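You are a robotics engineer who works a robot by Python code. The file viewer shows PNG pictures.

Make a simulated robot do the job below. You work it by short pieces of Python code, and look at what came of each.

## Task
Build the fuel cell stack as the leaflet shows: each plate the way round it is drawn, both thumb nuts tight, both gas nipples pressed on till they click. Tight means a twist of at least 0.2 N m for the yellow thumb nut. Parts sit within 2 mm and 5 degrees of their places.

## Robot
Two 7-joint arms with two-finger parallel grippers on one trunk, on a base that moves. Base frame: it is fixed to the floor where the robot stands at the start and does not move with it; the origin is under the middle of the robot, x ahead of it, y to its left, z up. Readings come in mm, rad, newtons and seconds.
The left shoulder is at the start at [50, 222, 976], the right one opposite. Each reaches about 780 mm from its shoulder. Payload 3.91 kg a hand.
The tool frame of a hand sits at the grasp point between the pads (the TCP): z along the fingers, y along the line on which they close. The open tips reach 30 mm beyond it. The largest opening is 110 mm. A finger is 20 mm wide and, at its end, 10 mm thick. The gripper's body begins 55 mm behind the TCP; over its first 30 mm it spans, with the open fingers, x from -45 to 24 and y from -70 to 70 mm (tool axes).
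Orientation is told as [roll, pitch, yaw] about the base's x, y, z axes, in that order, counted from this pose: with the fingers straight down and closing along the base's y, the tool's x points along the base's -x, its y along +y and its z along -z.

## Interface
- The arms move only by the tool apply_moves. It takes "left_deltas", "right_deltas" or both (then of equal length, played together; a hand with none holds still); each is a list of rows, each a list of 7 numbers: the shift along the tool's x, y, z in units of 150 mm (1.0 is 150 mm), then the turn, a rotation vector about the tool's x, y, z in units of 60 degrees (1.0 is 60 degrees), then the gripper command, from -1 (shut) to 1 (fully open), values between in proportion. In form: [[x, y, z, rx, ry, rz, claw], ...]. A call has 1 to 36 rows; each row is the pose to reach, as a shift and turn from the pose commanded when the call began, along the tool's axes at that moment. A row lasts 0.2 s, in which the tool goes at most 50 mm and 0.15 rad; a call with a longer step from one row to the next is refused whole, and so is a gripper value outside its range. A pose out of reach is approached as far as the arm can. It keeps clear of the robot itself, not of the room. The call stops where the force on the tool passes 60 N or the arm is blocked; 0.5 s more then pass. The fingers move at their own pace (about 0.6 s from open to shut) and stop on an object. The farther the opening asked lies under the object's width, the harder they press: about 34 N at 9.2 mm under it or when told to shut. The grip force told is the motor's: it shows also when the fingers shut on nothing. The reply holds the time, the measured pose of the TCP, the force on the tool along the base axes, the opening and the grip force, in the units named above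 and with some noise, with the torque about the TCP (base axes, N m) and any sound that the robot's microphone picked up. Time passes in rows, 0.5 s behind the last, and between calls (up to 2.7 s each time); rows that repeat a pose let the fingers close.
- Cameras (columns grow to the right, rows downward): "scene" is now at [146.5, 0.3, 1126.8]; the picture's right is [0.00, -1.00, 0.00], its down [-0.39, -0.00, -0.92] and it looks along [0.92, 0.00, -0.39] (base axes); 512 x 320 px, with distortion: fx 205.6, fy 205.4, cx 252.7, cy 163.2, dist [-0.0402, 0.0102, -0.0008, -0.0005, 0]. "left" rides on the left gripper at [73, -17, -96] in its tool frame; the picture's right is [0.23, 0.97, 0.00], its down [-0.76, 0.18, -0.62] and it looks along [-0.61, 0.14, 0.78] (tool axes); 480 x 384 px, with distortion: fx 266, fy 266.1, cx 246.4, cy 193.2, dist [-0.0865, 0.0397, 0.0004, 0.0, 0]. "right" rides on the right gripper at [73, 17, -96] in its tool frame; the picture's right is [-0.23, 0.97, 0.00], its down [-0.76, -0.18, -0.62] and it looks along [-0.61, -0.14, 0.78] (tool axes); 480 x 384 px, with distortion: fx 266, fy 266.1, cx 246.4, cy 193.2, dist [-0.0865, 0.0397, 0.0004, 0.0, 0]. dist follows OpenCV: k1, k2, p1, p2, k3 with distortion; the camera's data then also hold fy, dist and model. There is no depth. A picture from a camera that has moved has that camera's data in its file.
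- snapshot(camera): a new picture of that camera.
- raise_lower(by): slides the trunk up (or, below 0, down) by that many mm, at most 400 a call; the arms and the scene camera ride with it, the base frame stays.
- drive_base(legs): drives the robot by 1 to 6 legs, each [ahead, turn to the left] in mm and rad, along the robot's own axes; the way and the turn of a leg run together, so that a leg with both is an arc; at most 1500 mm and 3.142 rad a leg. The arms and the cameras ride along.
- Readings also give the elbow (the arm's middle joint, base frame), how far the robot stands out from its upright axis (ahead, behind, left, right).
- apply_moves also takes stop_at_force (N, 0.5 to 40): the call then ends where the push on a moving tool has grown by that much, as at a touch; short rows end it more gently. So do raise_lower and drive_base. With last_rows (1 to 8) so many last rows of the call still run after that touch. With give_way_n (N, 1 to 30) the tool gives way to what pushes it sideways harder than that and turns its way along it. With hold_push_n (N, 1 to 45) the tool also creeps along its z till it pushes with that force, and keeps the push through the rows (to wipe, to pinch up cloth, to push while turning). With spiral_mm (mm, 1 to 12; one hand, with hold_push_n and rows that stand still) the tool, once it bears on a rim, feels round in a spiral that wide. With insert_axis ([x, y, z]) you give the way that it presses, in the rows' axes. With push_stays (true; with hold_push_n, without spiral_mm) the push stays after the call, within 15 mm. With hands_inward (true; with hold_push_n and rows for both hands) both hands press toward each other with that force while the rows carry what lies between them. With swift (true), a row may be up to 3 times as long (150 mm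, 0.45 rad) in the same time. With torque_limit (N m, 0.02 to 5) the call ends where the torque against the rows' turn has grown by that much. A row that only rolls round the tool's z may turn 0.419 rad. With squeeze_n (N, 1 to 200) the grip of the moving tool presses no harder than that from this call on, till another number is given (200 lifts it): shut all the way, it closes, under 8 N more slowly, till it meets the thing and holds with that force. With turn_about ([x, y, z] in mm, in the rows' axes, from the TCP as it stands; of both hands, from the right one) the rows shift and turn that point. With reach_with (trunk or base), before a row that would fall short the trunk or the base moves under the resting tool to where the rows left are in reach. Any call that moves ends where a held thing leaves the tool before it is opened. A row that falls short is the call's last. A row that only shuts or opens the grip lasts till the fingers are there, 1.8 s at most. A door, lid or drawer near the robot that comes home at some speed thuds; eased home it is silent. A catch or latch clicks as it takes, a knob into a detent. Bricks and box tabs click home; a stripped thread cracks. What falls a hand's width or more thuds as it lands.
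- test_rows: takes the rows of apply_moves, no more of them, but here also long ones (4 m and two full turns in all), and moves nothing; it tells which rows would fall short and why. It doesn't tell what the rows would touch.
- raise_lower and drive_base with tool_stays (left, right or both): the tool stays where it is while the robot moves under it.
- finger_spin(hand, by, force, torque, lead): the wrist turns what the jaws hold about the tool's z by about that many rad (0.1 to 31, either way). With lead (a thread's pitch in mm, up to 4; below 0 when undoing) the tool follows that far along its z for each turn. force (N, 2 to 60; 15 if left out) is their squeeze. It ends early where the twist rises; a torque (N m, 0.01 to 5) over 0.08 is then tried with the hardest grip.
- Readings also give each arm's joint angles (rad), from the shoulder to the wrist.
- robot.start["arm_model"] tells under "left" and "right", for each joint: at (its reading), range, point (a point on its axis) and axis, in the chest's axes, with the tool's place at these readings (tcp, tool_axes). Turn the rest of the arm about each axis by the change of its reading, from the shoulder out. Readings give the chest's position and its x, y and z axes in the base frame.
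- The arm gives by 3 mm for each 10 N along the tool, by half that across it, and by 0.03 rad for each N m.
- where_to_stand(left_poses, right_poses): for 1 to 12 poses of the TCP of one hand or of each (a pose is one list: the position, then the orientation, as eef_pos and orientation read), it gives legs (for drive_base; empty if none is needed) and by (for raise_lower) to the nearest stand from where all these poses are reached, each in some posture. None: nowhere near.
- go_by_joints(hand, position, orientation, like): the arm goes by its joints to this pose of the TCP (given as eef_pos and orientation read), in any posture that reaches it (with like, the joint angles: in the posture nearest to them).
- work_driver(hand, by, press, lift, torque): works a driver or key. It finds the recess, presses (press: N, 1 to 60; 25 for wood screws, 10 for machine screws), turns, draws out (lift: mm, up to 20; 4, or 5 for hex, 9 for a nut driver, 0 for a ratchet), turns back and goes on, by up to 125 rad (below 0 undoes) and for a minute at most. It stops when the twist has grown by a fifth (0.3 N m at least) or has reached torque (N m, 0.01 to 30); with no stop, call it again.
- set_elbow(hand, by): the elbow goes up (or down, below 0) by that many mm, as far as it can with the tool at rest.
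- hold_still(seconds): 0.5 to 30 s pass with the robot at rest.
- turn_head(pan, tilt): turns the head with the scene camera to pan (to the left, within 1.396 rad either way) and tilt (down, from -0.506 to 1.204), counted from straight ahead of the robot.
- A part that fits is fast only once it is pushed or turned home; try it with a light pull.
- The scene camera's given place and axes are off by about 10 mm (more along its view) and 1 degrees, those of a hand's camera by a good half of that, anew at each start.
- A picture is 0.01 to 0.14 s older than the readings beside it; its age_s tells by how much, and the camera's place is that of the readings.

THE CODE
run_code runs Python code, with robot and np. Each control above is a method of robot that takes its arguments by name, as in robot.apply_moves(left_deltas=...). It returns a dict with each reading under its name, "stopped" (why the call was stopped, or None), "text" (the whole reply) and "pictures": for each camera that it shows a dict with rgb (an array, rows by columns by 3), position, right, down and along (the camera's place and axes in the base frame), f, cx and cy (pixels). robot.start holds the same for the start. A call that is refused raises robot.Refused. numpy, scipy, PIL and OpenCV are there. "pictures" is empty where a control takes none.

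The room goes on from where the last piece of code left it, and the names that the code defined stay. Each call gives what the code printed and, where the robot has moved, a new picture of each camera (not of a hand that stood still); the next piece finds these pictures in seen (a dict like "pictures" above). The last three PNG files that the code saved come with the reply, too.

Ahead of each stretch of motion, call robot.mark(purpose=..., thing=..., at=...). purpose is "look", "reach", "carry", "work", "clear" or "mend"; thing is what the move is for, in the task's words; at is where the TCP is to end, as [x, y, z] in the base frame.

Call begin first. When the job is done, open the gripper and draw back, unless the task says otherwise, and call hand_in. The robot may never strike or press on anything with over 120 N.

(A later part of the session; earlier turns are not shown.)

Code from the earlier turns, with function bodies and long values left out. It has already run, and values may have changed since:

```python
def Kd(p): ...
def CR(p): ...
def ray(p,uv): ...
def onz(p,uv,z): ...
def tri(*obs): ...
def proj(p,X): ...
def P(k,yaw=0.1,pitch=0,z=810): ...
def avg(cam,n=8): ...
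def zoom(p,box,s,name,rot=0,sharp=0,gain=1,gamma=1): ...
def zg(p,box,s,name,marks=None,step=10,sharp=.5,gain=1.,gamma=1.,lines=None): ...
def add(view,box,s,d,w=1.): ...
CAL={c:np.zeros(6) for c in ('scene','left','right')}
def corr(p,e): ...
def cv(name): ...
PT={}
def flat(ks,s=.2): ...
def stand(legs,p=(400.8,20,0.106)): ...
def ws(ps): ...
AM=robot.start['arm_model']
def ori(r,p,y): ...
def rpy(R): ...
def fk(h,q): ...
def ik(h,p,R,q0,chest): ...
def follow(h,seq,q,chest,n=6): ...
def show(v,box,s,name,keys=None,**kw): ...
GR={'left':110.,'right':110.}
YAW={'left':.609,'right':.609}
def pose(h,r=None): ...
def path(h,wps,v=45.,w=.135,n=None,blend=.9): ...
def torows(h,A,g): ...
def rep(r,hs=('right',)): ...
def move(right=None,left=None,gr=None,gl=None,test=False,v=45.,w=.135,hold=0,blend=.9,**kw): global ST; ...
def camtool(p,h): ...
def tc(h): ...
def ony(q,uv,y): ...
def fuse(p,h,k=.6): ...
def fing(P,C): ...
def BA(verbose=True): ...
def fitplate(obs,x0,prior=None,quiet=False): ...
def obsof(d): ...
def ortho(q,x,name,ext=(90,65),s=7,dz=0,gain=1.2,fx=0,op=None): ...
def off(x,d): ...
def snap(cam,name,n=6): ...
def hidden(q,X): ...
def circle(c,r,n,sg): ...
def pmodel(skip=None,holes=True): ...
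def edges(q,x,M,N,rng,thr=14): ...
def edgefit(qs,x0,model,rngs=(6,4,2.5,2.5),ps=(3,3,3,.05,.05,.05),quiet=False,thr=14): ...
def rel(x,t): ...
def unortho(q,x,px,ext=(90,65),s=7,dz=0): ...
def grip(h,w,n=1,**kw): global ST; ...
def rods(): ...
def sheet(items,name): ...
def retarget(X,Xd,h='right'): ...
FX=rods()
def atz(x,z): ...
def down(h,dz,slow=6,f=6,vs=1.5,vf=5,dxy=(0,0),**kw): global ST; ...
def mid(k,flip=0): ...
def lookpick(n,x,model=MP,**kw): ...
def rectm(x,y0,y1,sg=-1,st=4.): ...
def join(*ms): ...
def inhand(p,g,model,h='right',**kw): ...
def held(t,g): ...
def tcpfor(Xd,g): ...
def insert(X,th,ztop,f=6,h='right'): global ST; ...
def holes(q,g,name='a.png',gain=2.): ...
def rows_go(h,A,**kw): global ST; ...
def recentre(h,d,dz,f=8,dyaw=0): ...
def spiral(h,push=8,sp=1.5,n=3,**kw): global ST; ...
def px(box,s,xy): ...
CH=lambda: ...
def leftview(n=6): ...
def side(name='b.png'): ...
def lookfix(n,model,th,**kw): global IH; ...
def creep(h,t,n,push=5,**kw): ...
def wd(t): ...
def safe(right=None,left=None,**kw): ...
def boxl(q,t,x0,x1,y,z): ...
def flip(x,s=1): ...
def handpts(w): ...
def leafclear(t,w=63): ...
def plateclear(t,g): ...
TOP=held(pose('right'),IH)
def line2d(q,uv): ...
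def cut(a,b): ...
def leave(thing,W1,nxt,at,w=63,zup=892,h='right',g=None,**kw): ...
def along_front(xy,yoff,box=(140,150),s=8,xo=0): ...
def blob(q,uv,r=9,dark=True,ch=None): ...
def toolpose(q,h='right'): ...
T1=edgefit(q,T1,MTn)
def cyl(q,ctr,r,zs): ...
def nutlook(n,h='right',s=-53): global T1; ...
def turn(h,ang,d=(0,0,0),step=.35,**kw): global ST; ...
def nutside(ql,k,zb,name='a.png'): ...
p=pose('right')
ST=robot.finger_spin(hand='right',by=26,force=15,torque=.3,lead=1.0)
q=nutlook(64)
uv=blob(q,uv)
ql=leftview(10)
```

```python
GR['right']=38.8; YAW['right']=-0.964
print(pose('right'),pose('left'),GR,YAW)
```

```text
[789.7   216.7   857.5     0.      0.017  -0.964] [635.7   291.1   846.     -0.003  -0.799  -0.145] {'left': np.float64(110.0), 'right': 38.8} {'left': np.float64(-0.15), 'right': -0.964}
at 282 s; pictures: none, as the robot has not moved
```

```python
print(CAL, PT)
from PIL import Image
qs=snap('scene','S65');ql=snap('left','L65');qr=snap('right','R65')
for q,n in ((qs,'a'),(ql,'b'),(qr,'c')):
    im=Image.fromarray(np.clip(q['rgb'],0,255).astype(np.uint8));im.resize((im.width*2,im.height*2),Image.LANCZOS).save(n+'.png')
print(ST['text'])
```

```text
{'scene': array([-2.427,  6.985,  4.908, -0.02 ,  0.001, -0.006]), 'left': array([-4.543,  2.385, -9.185,  0.005, -0.002,  0.008]), 'right': array([ 4.007, -0.842,  4.844, -0.   , -0.008,  0.007])} {'bFR': array([762.832, 200.9  , 773.959]), 'bFL': array([749.998, 329.587, 774.213]), 'bBR': array([818.073, 206.85 , 774.181]), 'bBL': array([805.231, 335.263, 774.226]), 'rodR': array([789.5  , 215.567, 774.422]), 'rodL': array([778.595, 320.767, 774.286]), 'tipR': array([789.521, 215.532, 832.559]), 'tipL': array([778.543, 320.985, 832.502]), 'nut1': array([658.191, 288.725, 763.935]), 'lab1': array([726.563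, 211.868, 762.929]), 'lab2': array([715.967, 311.757, 763.066]), 'lab3': array([741.004, 213.63 , 763.216]), 'lab4': array([730.849, 313.528, 763.164]), 'fBR': array([856.206, 186.399, 761.712]), 'fFR': array([728.594, 173.779, 761.662]), 'm1n': array([ 785.63 , -178.289,  765.146]), 'm1f': array([ 890.455, -164.713,  764.985]), 'd2n': array([ 774.716, -246.409,  769.9  ]), 'd2f': array([ 879.901, -235.973,  769.888]), 'd3n': array([ 786.973, -334.159,  769.904]), 'd3f': array([ 892.11 , -323.323,  769.415]), 'm2l': array([ 812.215, -410.982,  766.405]), 'd1n': array([ 942.201, -138.272,  772.983]), 'd1f': array([1044.008, -110.1  ,  769.199]), 'c1n': array([ 974.774, -239.906,  760.909]), 'c1f': array([1028.326, -330.262,  772.252]), 'c2n': array([ 944.305, -421.863,  758.551]), 'tpn': array([ 954.943, -517.617,  771.126]), 'trayFL': array([ 741.712, -115.6  ,  753.894]), 'blue': array([1070.996, -259.877,  781.321]), 'red': array([1085.306, -296.226,  779.002]), 'c1a': array([ 992.444, -215.512,  756.859]), 'c1b': array([ 943.354, -242.683,  761.914]), 'c1c': array([1059.109, -327.056,  770.381]), 'c2a': array([ 936.48 , -448.215,  760.481]), 'c2b': array([ 926.404, -396.793,  758.286]), 'd1a': array([ 939.289, -168.391,  775.788]), 'd1b': array([ 923.236, -115.902,  767.678]), 'd1c': array([1063.514, -133.056,  771.947]), 'm1a': array([ 777.358, -206.636,  760.574]), 'm1b': array([ 771.094, -152.398,  766.525]), 'm1c': array([ 907.757, -191.224,  758.987]), 'm1d': array([ 899.531, -135.244,  769.382]), 'post1': array([ 952.703, -283.234,  780.676]), 'c2f': array([1047.678, -399.718,  758.104]), 'c1d': array([1010.663, -355.095,  773.709]), 'tpf': array([1059.729, -503.714,  771.53 ]), 'nut2': array([1139.861, -158.923,  763.096]), 'h8FR': array([803.545, 208.018, 847.997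]), 'h8FL': array([790.649, 337.318, 846.845]), 'c1n2': array([1004.374, -249.046,  765.181]), 'c1f2': array([1059.396, -339.647,  765.667]), 'c1b2': array([ 974.266, -253.267,  765.395]), 'c1a2': array([1027.29 , -232.828,  764.907])}
time: 281.9
left_eef_pos: [635.7, 291.1, 846.0]
left_orientation: [-0.003, -0.799, -0.145]
left_ft_force: [-0.3, -1.1, 0.1]
left_mean force: [0.21, 0.09, -0.1]
left_torque: [-0.01, 0.06, -0.05]
left_width: 110.2
left_gripper_force: 0.1
left_joint angles: [1.391, 1.466, -1.681, 2.459, -2.115, 0.648, -2.709]
left_elbow: [235.4, 405.7, 1030.2]
right_eef_pos: [789.7, 216.7, 857.5]
right_orientation: [0.0, 0.017, -0.964]
right_ft_force: [-0.1, -0.5, 0.4]
right_mean force: [-0.47, 0.12, -0.01]
right_torque: [0.01, 0.03, -0.03]
right_width: 38.8
right_gripper_force: 0.1
right_joint angles: [1.562, 0.094, -1.539, 1.382, -1.581, 1.583, -0.281]
right_elbow: [864.9, -63.9, 1038.0]
trunk travel left (down, up): [-284.0, 199.0]
robot x, y, heading: [444.8, -79.4, 0.602]
stands out: [504.0, 293.0, 578.0, 293.0]
chest position: [446.5, -76.3, 1040.7]
chest axes: [[0.8206, 0.5715, 0.0], [-0.5715, 0.8206, 0.0], [0.0, 0.0, 1.0]]
head pan, tilt: [0.199, 0.75]
stops so far: 1
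fingers rolled: 20.787
strokes: 10
stopped: the twist at the wrist rose to the torque asked for
at 282 s; pictures: a.png, b.png, c.png
```

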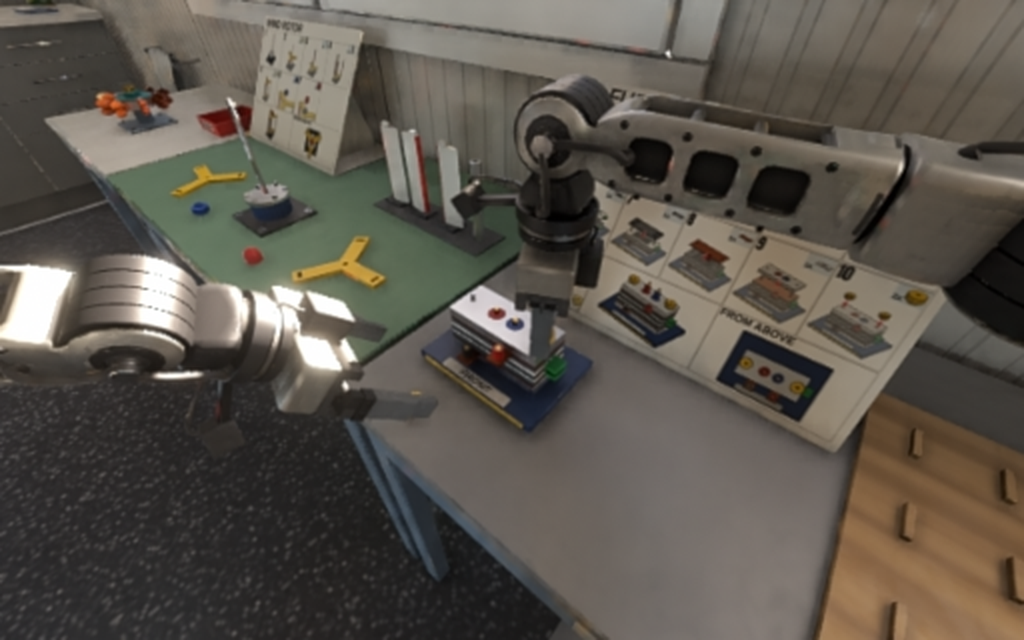

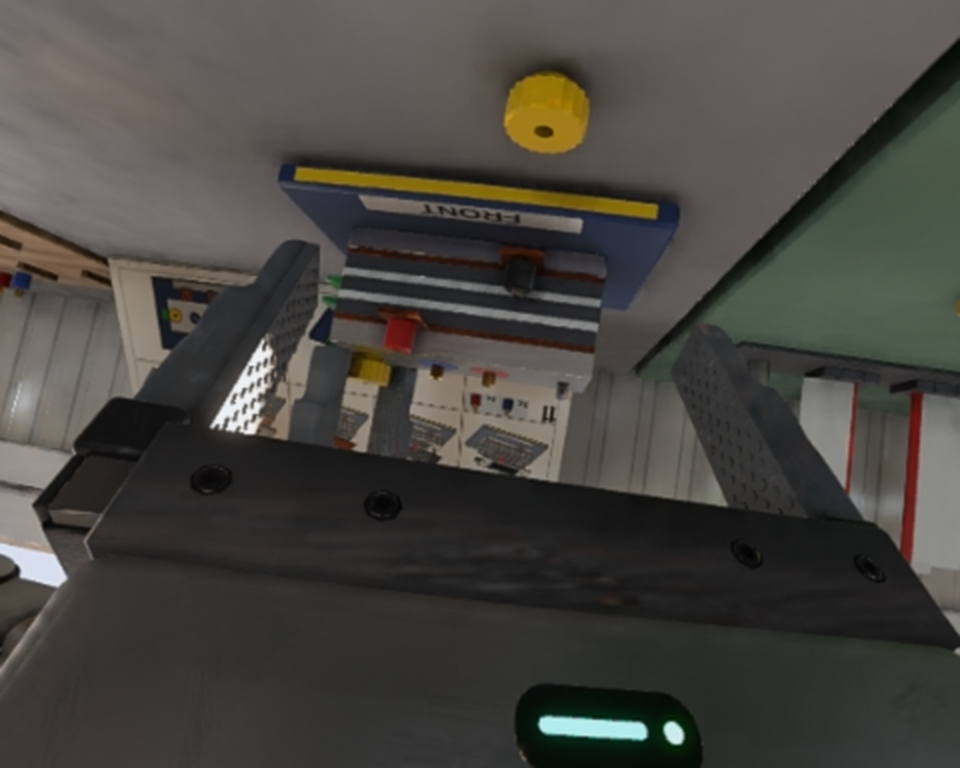

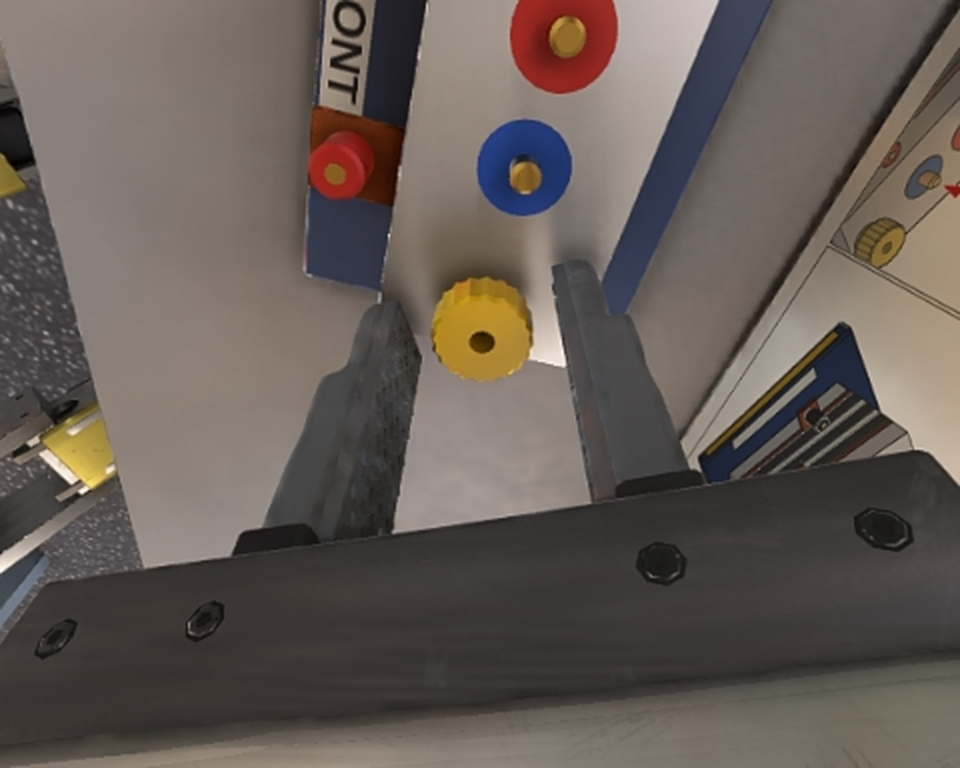

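```python
q=np.array(ST['left_joint angles'])
print(np.array(AM['left']['range']))
for y in (0,0.6,1.2):
    print('yaw',y)
    follow('left',[('now',pose('left')),('hover',[658,289,830,0,0,y]),('grasp',[658,289,787,0,0,y]),('up',[658,289,885,0,0,y]),('rod',[778.5,321,880,0,0,y]),('rod+1',[778.5,321,866,0,0,y+1]),('rod+2',[778.5,321,866,0,0,y+2])],q,CH())
```

```text
[[-1.152  2.967]
 [-0.401  2.566]
 [-2.566  2.566]
 [ 0.035  2.513]
 [-2.862  2.862]
 [-2.007  2.007]
 [-3.002  3.002]]
yaw 0
hover [ 1.6   0.87 -1.68  2.06 -1.59  1.49 -2.55] err 0.0 worst 0.0 [ 408.  432. 1045.]
grasp [ 1.52  0.85 -1.73  2.04 -1.69  1.41 -2.55] err 0.0 worst 0.0 [ 411.  431. 1026.]
up [ 1.7   0.87 -1.6   2.06 -1.46  1.59 -2.56] err 0.0 worst 0.0 [ 407.  431. 1067.]
rod [ 1.67  0.53 -1.62  1.49 -1.49  1.58 -2.8 ] err 0.0 worst 0.0 [ 501.  399. 1065.]
rod+1 [ 1.66  0.54 -1.65  1.49 -1.49  1.54 -1.8 ] err 0.0 worst 0.0 [ 501.  399. 1063.]
rod+2 [ 1.67  0.53 -1.67  1.49 -1.48  1.53 -0.8 ] err 0.0 worst 0.0 [ 501.  399. 1066.]
yaw 0.6
hover [ 1.54  0.87 -1.61  2.06 -1.62  1.52 -1.95] err 0.0 worst 0.0 [ 407.  432. 1034.]
grasp [ 1.46  0.86 -1.67  2.04 -1.72  1.44 -1.96] err 0.0 worst 0.0 [ 409.  430. 1016.]
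up [ 1.65  0.87 -1.54  2.06 -1.49  1.63 -1.96] err 0.0 worst 0.0 [ 407.  431. 1057.]
rod [ 1.63  0.54 -1.56  1.49 -1.52  1.62 -2.2 ] err 0.0 worst 0.0 [ 501.  400. 1056.]
rod+1 [ 1.61  0.54 -1.58  1.49 -1.54  1.58 -1.2 ] err 0.0 worst 0.0 [ 501.  400. 1052.]
rod+2 [ 1.62  0.54 -1.59  1.49 -1.53  1.58 -0.2 ] err 0.0 worst 0.0 [ 501.  400. 1053.]
yaw 1.2
hover [ 1.47  0.87 -1.52  2.06 -1.64  1.57 -1.36] err 0.0 worst 0.1 [ 407.  431. 1021.]
grasp [ 1.39  0.86 -1.58  2.04 -1.74  1.49 -1.36] err 0.0 worst 0.0 [ 407.  429. 1003.]
up [ 1.57  0.86 -1.45  2.06 -1.51  1.68 -1.35] err 0.0 worst 0.0 [ 409.  432. 1044.]
rod [ 1.58  0.53 -1.48  1.49 -1.57  1.66 -1.6 ] err 0.0 worst 0.0 [ 502.  400. 1044.]
rod+1 [ 1.55  0.54 -1.49  1.49 -1.59  1.64 -0.59] err 0.0 worst 0.0 [ 501.  400. 1037.]
rod+2 [ 1.55  0.54 -1.49  1.49 -1.6   1.64  0.41] err 0.0 worst 0.0 [ 501.  400. 1036.]
at 282 s; pictures: none, as the robot has not moved
```

```python
p=pose('right')
WR=[atz(p,895),[800,60,900,0,0,-1.0],[860,-140,885,0,0,-1.1],[1000,-260,860,0,0,-1.2],[1084,-295,835,0,0,-1.21]]
WL=[[658,289,830,0,0,0.8]]
A=path('right',WR,blend=.6);print(len(A),min(leafclear(a,40)[0] for a in A),min(np.hypot(a[0]-613.7,a[1]+227.5) for a in A));print(A[:5].round(1))
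follow('right',[('now',p)]+[(str(i),w) for i,w in enumerate(WR)]+[('g',[1084,-295,791,0,0,-1.21]),('b',[1071,-260,791,0,0,-1.21])],np.array(ST['right_joint angles']),CH())
move(right=WR,left=WL,test=True,blend=.6)
```

```text
17 102.0 265.91683192343396
[[790.  212.4 874.2   0.    0.   -1. ]
 [791.7 186.2 893.9   0.    0.   -1. ]
 [794.5 143.4 897.3   0.    0.   -1. ]
 [797.5 100.3 898.6   0.    0.   -1. ]
 [802.9  57.5 898.8   0.    0.   -1. ]]
0 [ 1.62  0.1  -1.49  1.38 -1.53  1.65 -0.29] err 0.0 worst 0.0 [ 863.  -64. 1058.]
1 [ 1.62  0.6  -1.46  2.02 -1.47  1.68 -0.1 ] err 0.0 worst 0.0 [ 911. -205. 1056.]
2 [ 1.58  1.4  -1.44  2.35 -1.47  1.67 -0.48] err 0.0 worst 0.0 [ 836. -426. 1044.]
3 [ 1.52  1.59 -1.49  1.84 -1.56  1.6  -1.09] err 0.0 worst 0.0 [ 796. -464. 1042.]
4 [ 1.48  1.43 -1.52  1.39 -1.58  1.53 -1.37] err 0.0 worst 0.0 [ 830. -433. 1036.]
g [ 1.4   1.42 -1.57  1.37 -1.56  1.4  -1.37] err 0.0 worst 0.0 [ 833. -429. 1030.]
b [ 1.41  1.39 -1.57  1.46 -1.58  1.4  -1.25] err 0.0 worst 0.0 [ 838. -424. 1029.]
17 rows every row is in reach
at 282 s; pictures: scene
```

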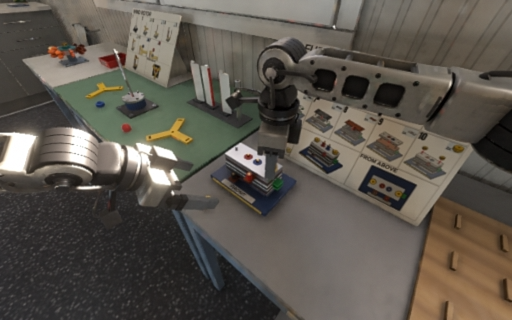

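```python
WR[0]=atz(p,910);WR[1][2]=908
print(path('right',WR,blend=.5)[:4].round(1))
robot.mark(purpose='reach',thing='yellow thumb nut (left hand), red gas nipple (right hand)',at=[658,289,830])
move(right=WR,left=WL,gl=44,blend=.5)
ql=snap('left','L66');qr=snap('right','R66')
zg(ql,(120,30,380,240),4,'a.png',marks=proj(ql,[PT['nut1'],PT['tipL'],PT['bFL'],PT['lab2'],PT['lab1']]))
zg(qr,(120,30,380,240),4,'b.png',marks=proj(qr,[PT['red'],PT['blue']]))
```

```text
[[789.7 216.1 875.2   0.    0.   -1. ]
 [790.7 201.2 905.2   0.    0.   -1. ]
 [793.6 157.5 909.2   0.    0.   -1. ]
 [796.5 113.2 908.7   0.    0.   -1. ]]
right t 285.8 [1083.6   -295.6    835.1     -0.001   -0.003   -1.206] F [0.7, 0.4, 0.1] T [0.02, -0.01, -0.04] w 38.8 0.0 q [1.358, 1.429, -1.384, 1.393, -1.597, 1.545, -1.367] el [832.3, -435.4, 1033.1]
left t 285.8 [656.9   287.9   830.6     0.     -0.001   0.803] F [0.6, -0.2, 0.4] T [0.0, -0.03, 0.0] w 43.7 0.1 q [1.501, 0.876, -1.569, 2.065, -1.635, 1.543, -1.758] el [405.8, 430.0, 1026.8]
  chest z 1042.0 stopped None ["left joints allow a turn about the tool's z of: [1.222, -4.712]", "right joints allow a turn about the tool's z of: [4.363, -1.571]", 'stops so far: 1']
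at 286 s; pictures: scene, right, left, a.png, b.png
```

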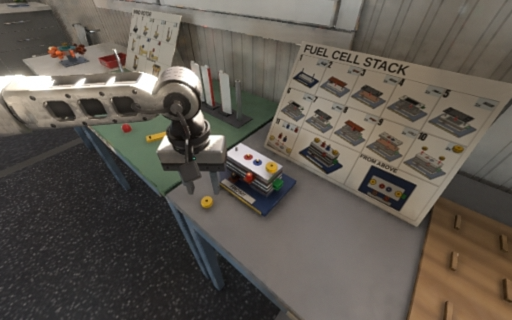

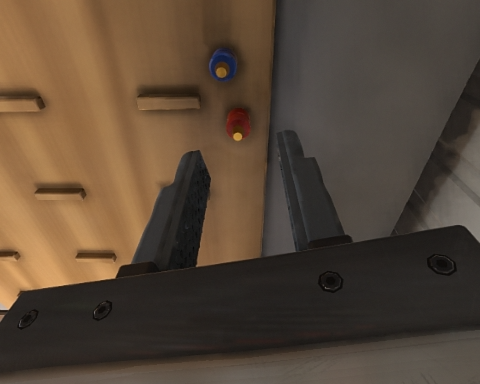

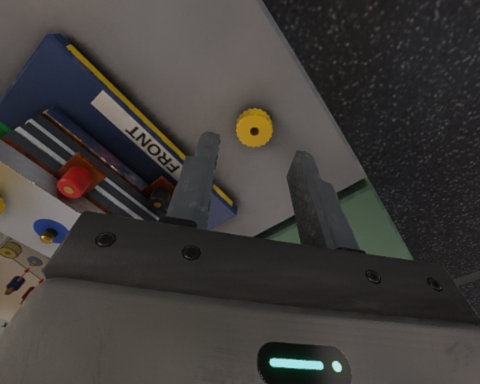

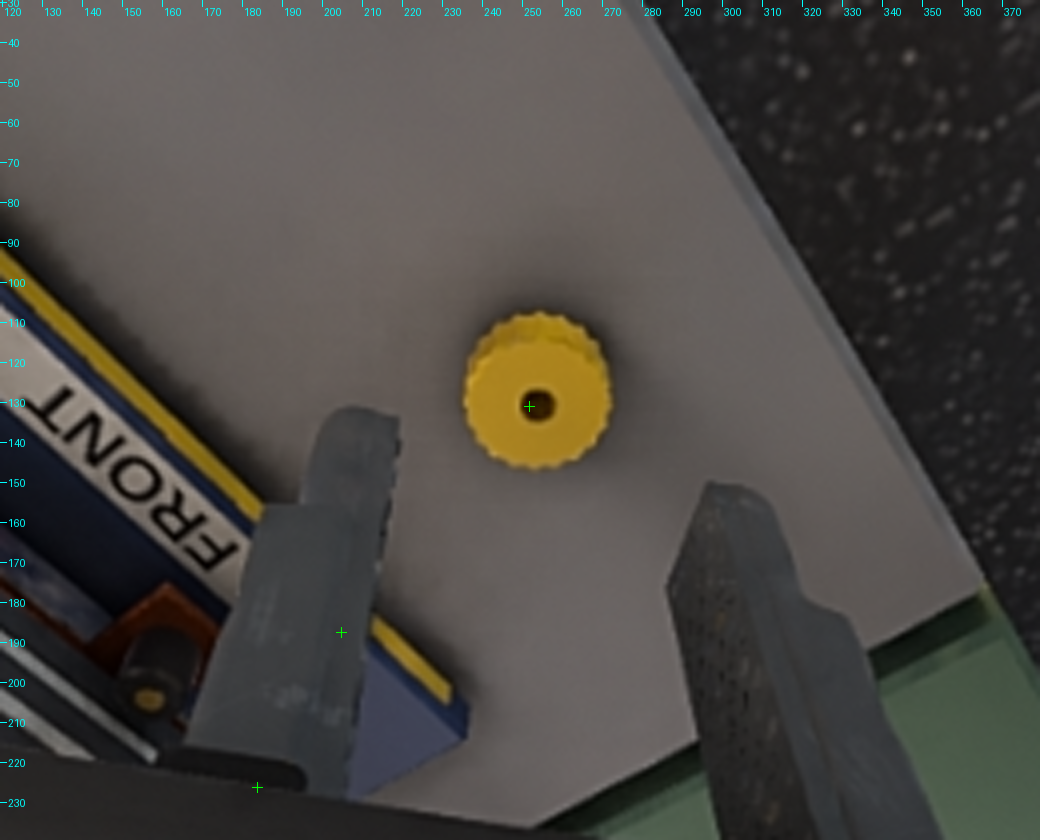

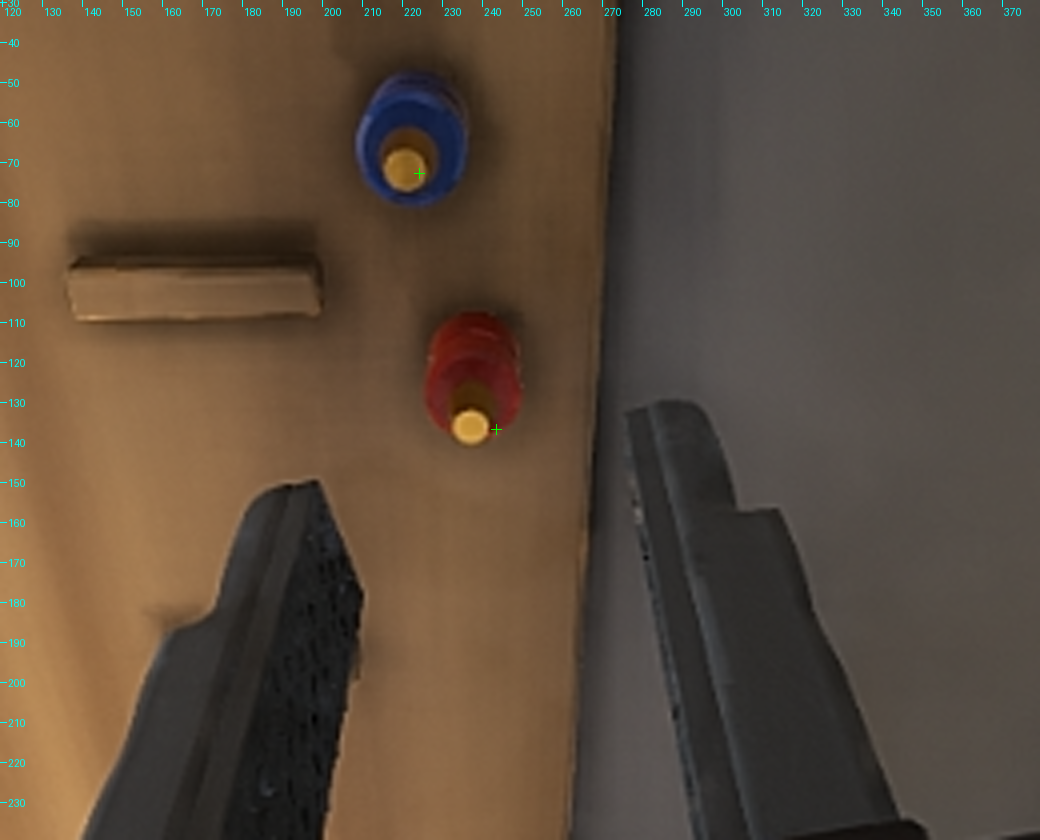

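```python
l65=cv('L65')
sheet([(ql,(219,135),12,14,dict(gain=1.6)),(ql,(296,152),12,14,dict(gain=1.6)),(ql,(287,175),12,14,dict(gain=1.6))],'a.png')
sheet([(qr,(276,134),12,14,dict(gain=1.6)),(qr,(198,151),12,14,dict(gain=1.6)),(qr,(210,177),12,14,dict(gain=1.6))],'b.png')
sheet([(l65,(157,124),12,14,dict(gain=1.6)),(l65,(347,165),12,14,dict(gain=1.6)),(l65,(337,184),12,14,dict(gain=1.6))],'c.png')
for h,U in (('left',[(219.3,133.3),(296.5,150),(286,175)]),('right',[(276,132),(198.7,149.3),(210.3,177)])):
    for z in (28,30,32.4): print(h,z,[onz(tc(h),u,z).round(1) for u in U])
print(tc('left')['position'],tc('right')['position'])
u=blob(ql,(254,130.6),7);print(u,onz(ql,u,764),onz(ql,u,765),toolpose(ql,'left'))
u0=blob(l65,(271.5,65.3),7);print(u0,tri((ql,u),(l65,u0)))
```

```text
left 28 [array([ 10.8, -22.3,  28. ]), array([10.3, 21.8, 28. ]), array([-7.3, 21.3, 28. ])]
left 30 [array([  9.8, -22.3,  30. ]), array([ 9.3, 22.5, 30. ]), array([-8.6, 22. , 30. ])]
left 32.4 [array([  8.7, -22.3,  32.4]), array([ 8.2, 23.3, 32.4]), array([-10.1,  22.8,  32.4])]
right 28 [array([10.7, 20.7, 28. ]), array([ 10.7, -19.3,  28. ]), array([ -7.2, -19. ,  28. ])]
right 30 [array([ 9.8, 20.7, 30. ]), array([  9.7, -20. ,  30. ]), array([ -8.4, -19.7,  30. ])]
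right 32.4 [array([ 8.6, 20.7, 32.4]), array([  8.5, -20.8,  32.4]), array([-10. , -20.5,  32.4])]
[  75.412  -22.403 -104.573] [ 69.49   20.463 -91.585]
[253.992 130.902] [656.841 289.319 764.   ] [656.627 288.904 765.   ] [656.841 288.291 829.993  -0.001  -0.001   0.802]
[271.575  65.417] (array([656.604, 289.03 , 765.883]), [0.5, 0.5])
at 286 s; pictures: a.png, b.png, c.png
```

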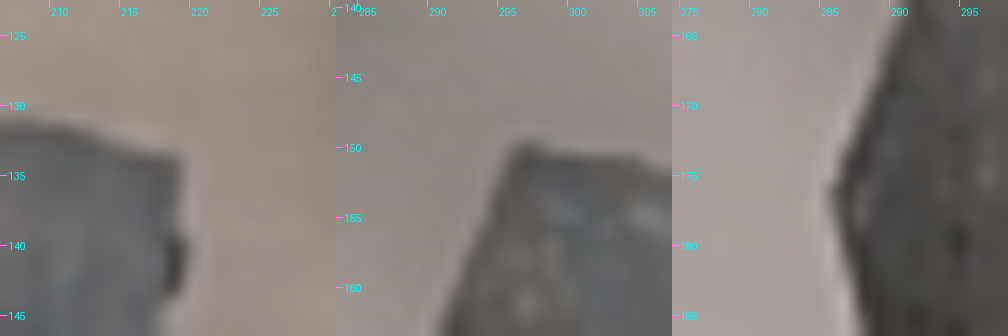

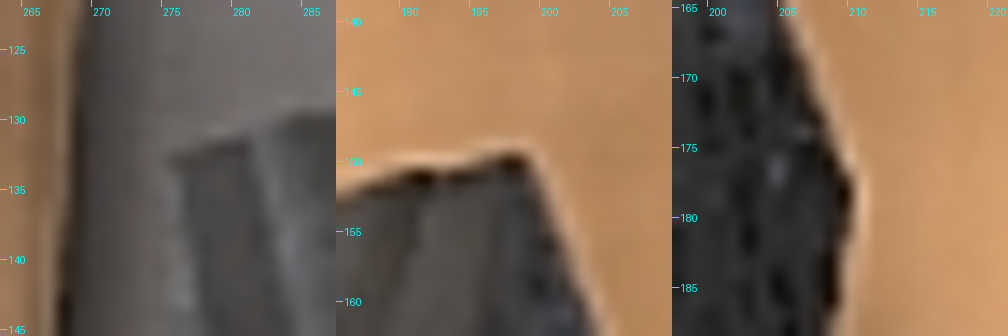

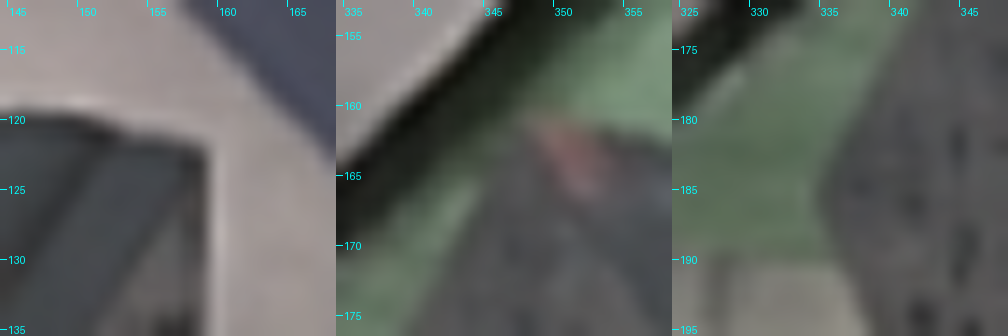

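```python
for z in (30,32.4,34,36): print(z,[onz(tc('left'),u,z).round(1) for u in [(159.4,122),(347.5,160.6),(334.3,185.5)]])
robot.mark(purpose='reach',thing='yellow thumb nut',at=[656.6,288.4,789])
move(left=[[656.6,288.4,789,0,0,0.8]],v=18)
ql=snap('left','L67');u=blob(ql,proj(ql,[656.7,289,765])[0],9);print(u,toolpose(ql,'left'))
print(tri((ql,u),(cv('L66'),(253.99,130.9))),onz(ql,u,765),rel(np.r_[onz(ql,u,765),0,0,0],toolpose(ql,'left'))[:3])
zg(ql,(170,90,340,240),6,'a.png',marks=[u])
```

```text
30 [array([  9.5, -55. ,  30. ]), array([ 9.5, 54.7, 30. ]), array([-9.4, 54.6, 30. ])]
32.4 [array([  8.4, -55.6,  32.4]), array([ 8.3, 56. , 32.4]), array([-10.9,  56. ,  32.4])]
34 [array([  7.6, -56. ,  34. ]), array([ 7.6, 57. , 34. ]), array([-11.9,  56.9,  34. ])]
36 [array([  6.6, -56.4,  36. ]), array([ 6.6, 58.1, 36. ]), array([-13.2,  58. ,  36. ])]
left t 286.9 [658.1   288.3   789.     -0.003  -0.003   0.801] F [0.2, -0.5, 0.6] T [0.0, -0.04, 0.01] w 43.7 0.2 q [1.419, 0.867, -1.618, 2.044, -1.735, 1.47, -1.761] el [407.5, 427.7, 1011.4]
  chest z 1042.0 stopped None ["left joints allow a turn about the tool's z of: [1.222, -4.712]", 'stops so far: 1']
[255.583 162.687] [657.947 288.732 788.607  -0.003  -0.003   0.8  ]
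(array([655.592, 285.88 , 771.735]), [0.5, 0.5]) [657.937 289.351 765.   ] [-0.372  0.512 23.607]
at 287 s; pictures: scene, left, a.png
```

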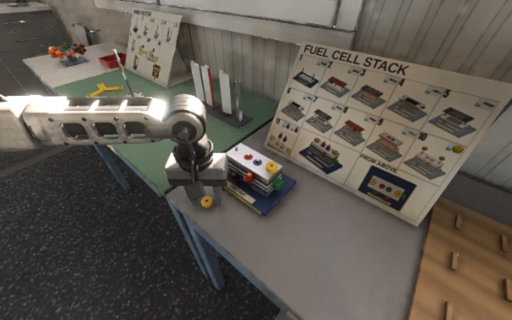

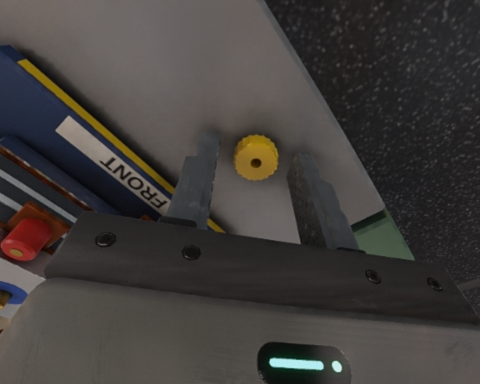

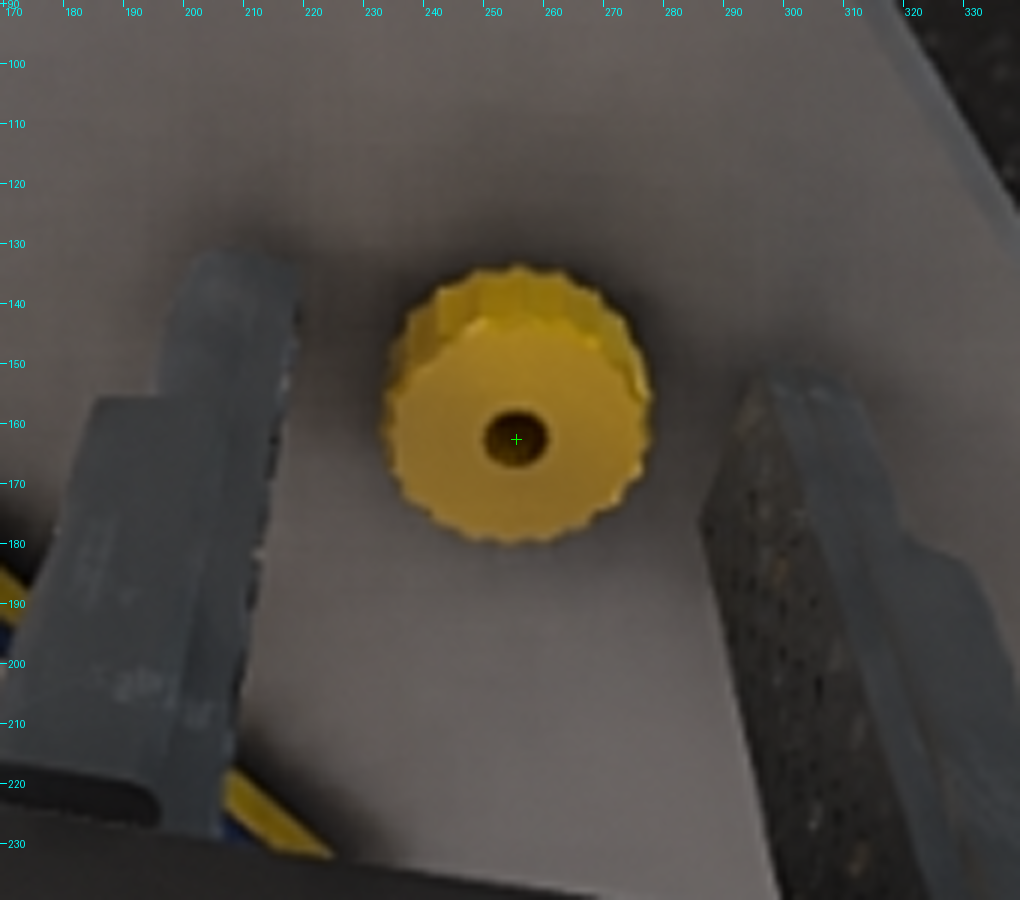

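```python
grip('left',20)
ql=snap('left','L68');u=blob(ql,(255.6,162.7),9);print(u)
if 22.5<ST['left_width']<27 and ST['left_gripper_force']>8:
    robot.mark(purpose='carry',thing='yellow thumb nut',at=[778.5,321,868])
    p=pose('left')
    safe(left=[[660,289,880,0,0,1.2],[740,311,892,0,0,2.0],[778.5,321,881,0,0,2.3]],blend=.8)
    ql=snap('left','L69');u=blob(ql,u,9);print(u,toolpose(ql,'left'))
    zg(ql,(100,0,400,240),3,'a.png',marks=list(proj(ql,[PT['tipL'],off(TOP,(14,0,0))[:3],off(TOP,(-14,0,0))[:3]]))+[u])
```

```text
left t 287.5 [658.2   288.4   788.8    -0.003  -0.003   0.801] F [-0.1, -0.6, -0.4] T [-0.03, 0.0, 0.03] w 25.0 18.0 q [1.417, 0.867, -1.616, 2.044, -1.735, 1.47, -1.763] el [407.5, 427.7, 1011.4]
  chest z 1042.0 stopped None ['left_mean force: [0.09, 0.01, 0.14]', 'right_mean force: [-0.08, -0.2, -0.14]', "left joints allow a turn about the tool's z of: [1.222, -4.712]", 'stops so far: 1']
[254.959 162.087]
left t 290.5 [777.7   320.7   880.1     0.004  -0.003   2.296] F [-0.1, 0.2, 0.5] T [0.01, 0.04, -0.02] w 25.0 17.8 q [1.595, 0.536, -1.518, 1.484, -1.555, 1.644, -0.504] el [502.3, 397.4, 1051.4]
  chest z 1042.0 stopped None ["left joints allow a turn about the tool's z of: [2.443, -3.491]", 'stops so far: 1']
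[255.028 161.958] [777.975 320.585 879.439   0.004  -0.004   2.296]
at 291 s; pictures: scene, left, a.png
```

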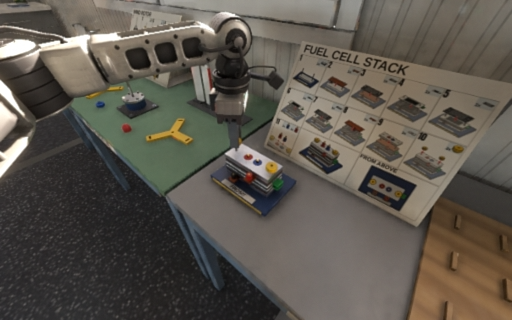

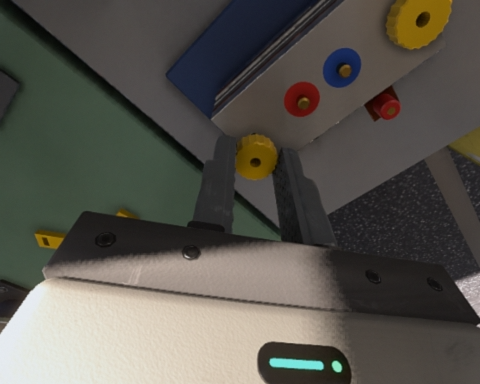

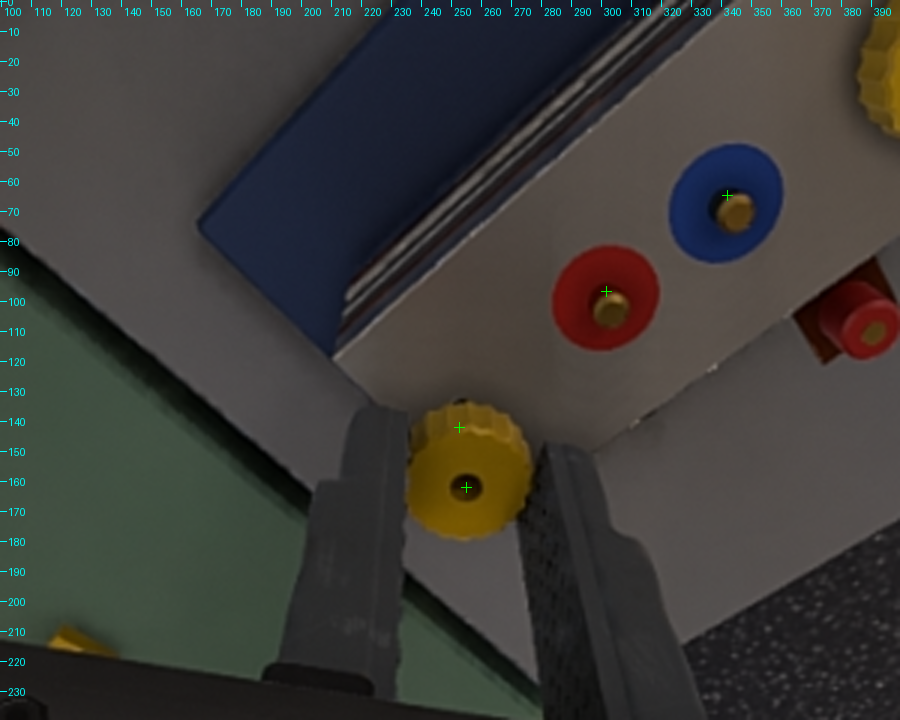

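```python
print(T1,rel(np.r_[PT['tipL'],0,0,0],FX)[:3],rel(np.r_[PT['tipL'],0,0,0],TOP)[:3],rel(np.r_[PT['tipR'],0,0,0],TOP)[:3])
T1=TOP.copy()
ql=nutlook(70,'left',53)
tp=toolpose(ql,'left')
un=blob(ql,(423,19),11);print('right nut hole',un,onz(ql,un,838.5),off(T1,(-53,0,-15))[:3])
print('nut in tool',[onz(tc('left'),u,z) for z in (22,23.6,25)])
qs=snap('scene','S70');c0=proj(qs,PT['tipL'])[0]
sheet([(qs,c0,18,24,dict(marks=[c0]))],'b.png')
zg(ql,(225,115,285,185),12,'c.png',gain=2,lines=cyl(ql,off(T1,(53,0,0)),2.5,(T1[2],T1[2]+9)))
```

```text
[784.268 268.488 823.526  -0.026  -0.002  -1.465] [53.608  0.062 -0.002] [53.296  0.104 -8.799] [-52.727   0.123  -8.855]
edgefit [782.2   268.882 822.575   0.01    0.002  -1.47 ] n [142] med 0.23 in 0.9
rod in tool [-1.282 -0.05  56.79 ]
right nut hole [422.44   19.081] [787.956 216.278 838.5  ] [787.393 216.115 837.494]
nut in tool [array([ 0.969, -0.19 , 22.   ]), array([ 0.028,  0.091, 23.6  ]), array([-0.796,  0.337, 25.   ])]
at 291 s; pictures: a.png, b.png, c.png
```

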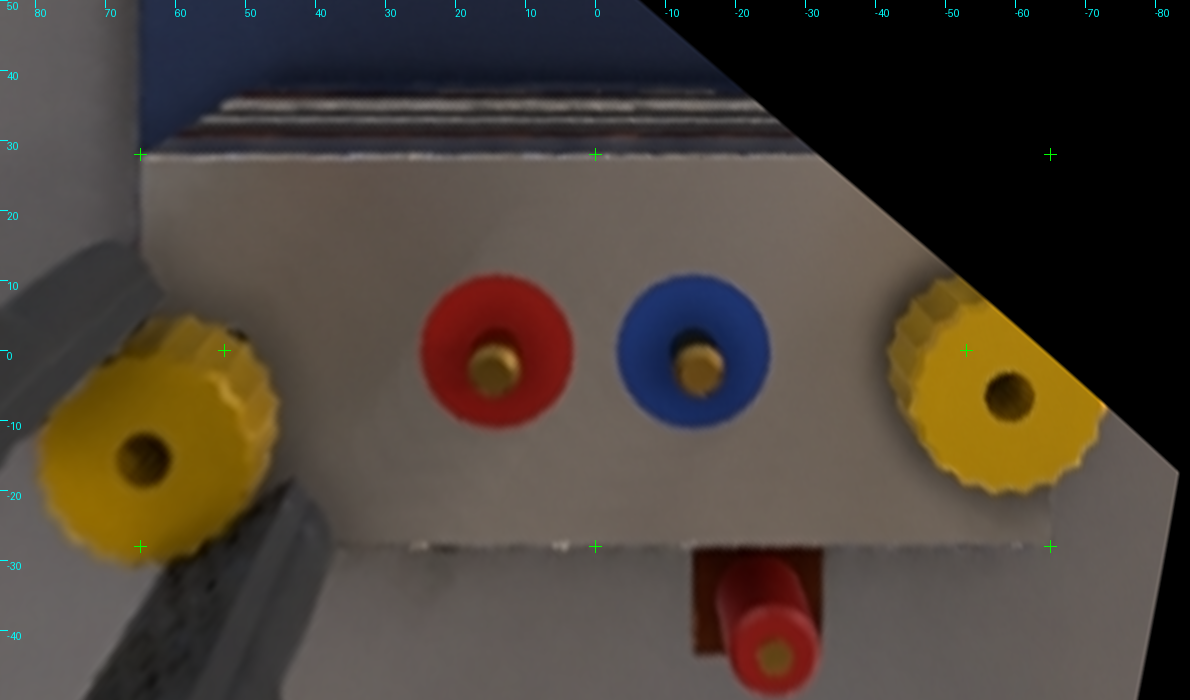

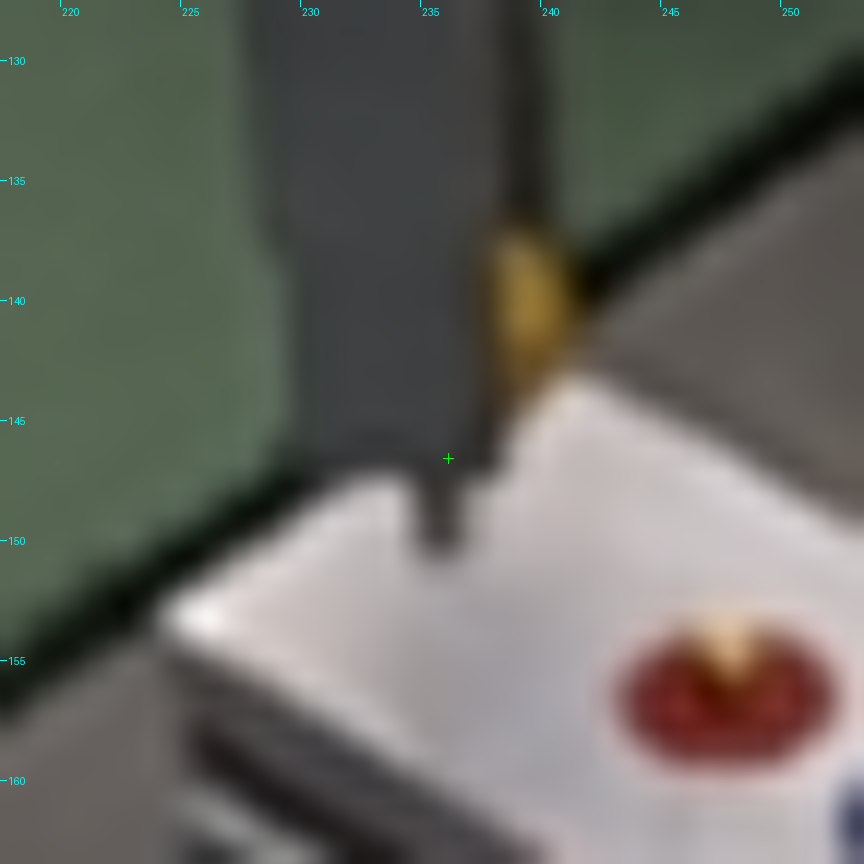

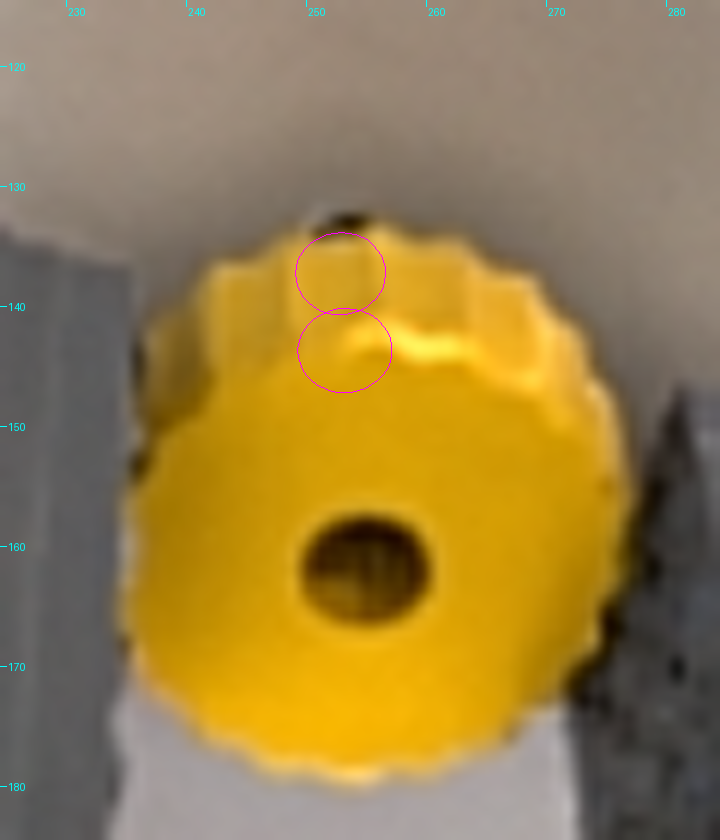

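```python
p=pose('left');d=(off(p,(-0.9,-0.4,0))-p)[:2]
down('left',14,slow=8,f=4,vs=1.3,vf=3,dxy=d)
ql=nutlook(71,'left',53);u=blob(ql,u,9);print(u,[onz(tc('left'),u,z) for z in (23.6,24.6)])
```

```text
left t 292.9 [778.4   321.2   867.7     0.004  -0.003   2.294] F [-0.2, -0.2, 0.3] T [-0.01, 0.01, -0.03] w 24.9 18.1 q [1.576, 0.538, -1.525, 1.485, -1.569, 1.625, -0.508] el [498.9, 398.4, 1047.1]
  chest z 1042.0 stopped stopped in row 9 (left hand): the force on the tool changed by as much as was asked; the commanded pose now lies on the row's line, as far along as the tool got ["left joints allow a turn about the tool's z of: [2.443, -3.491]", 'stops so far: 1', "stopped in row 9 (left hand): the force on the tool changed by as much as was asked; the commanded pose now lies on the row's line, as far along as the tool got"]
edgefit [781.867 269.214 822.306   0.011   0.     -1.466] n [138] med 0.2 in 0.81
rod in tool [-1.533  0.82  46.024]
[255.074 161.574] [array([ 0.278,  0.056, 23.6  ]), array([-0.308,  0.231, 24.6  ])]
at 293 s; pictures: scene, left, a.png
```

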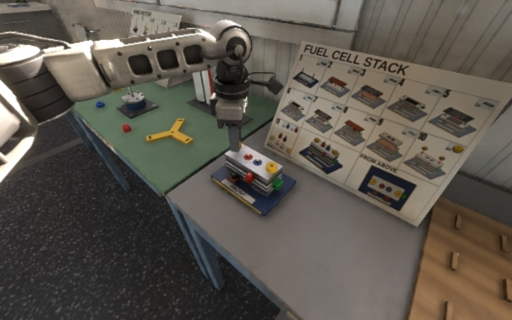

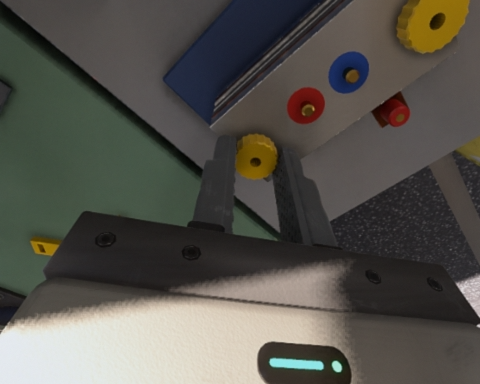

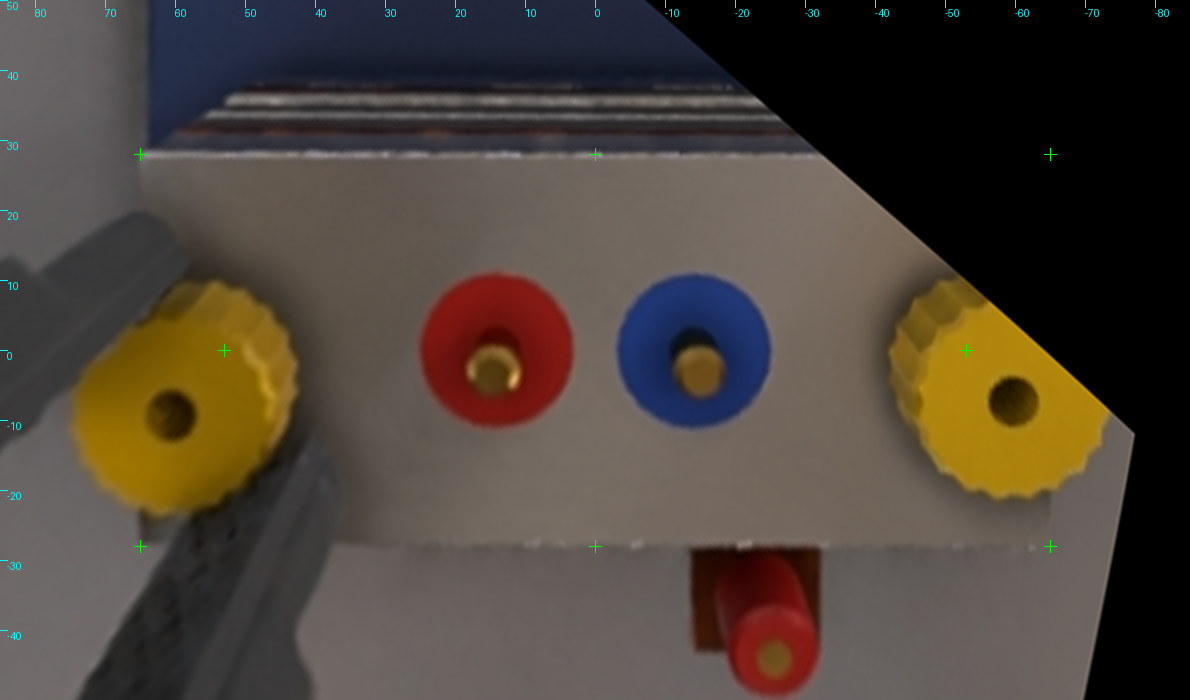

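```python
p=pose('left');t=off(p,(-1.1,0.4,0));t[3:5]=0
creep('left',t,3,push=4)
ql=nutlook(72,'left',53);u=blob(ql,u,9);print(u,[onz(tc('left'),u,z) for z in (23.6,24.6)])
qs=snap('scene','S72');c0=proj(qs,PT['tipL'])[0]
sheet([(qs,c0+[12,8],30,16,dict(marks=[c0]))],'b.png')
```

```text
left t 293.6 [778.3   321.3   867.7     0.002  -0.001   2.294] F [2.5, -1.1, 3.9] T [-0.04, 0.0, 0.04] w 24.9 18.0 q [1.574, 0.539, -1.524, 1.485, -1.569, 1.621, -0.508] el [500.2, 400.2, 1044.7]
  chest z 1042.0 stopped None ['left_mean force: [1.87, -1.2, 3.33]', 'right_mean force: [-0.45, 0.14, 0.16]', "left joints allow a turn about the tool's z of: [2.443, -3.491]", 'stops so far: 1']
edgefit [781.815 269.387 822.209   0.017  -0.031  -1.45 ] n [136] med 0.2 in 0.85
rod in tool [-2.144  1.542 47.767]
[255.063 161.556] [array([ 0.288,  0.047, 23.6  ]), array([-0.298,  0.222, 24.6  ])]
at 294 s; pictures: scene, a.png, b.png
```

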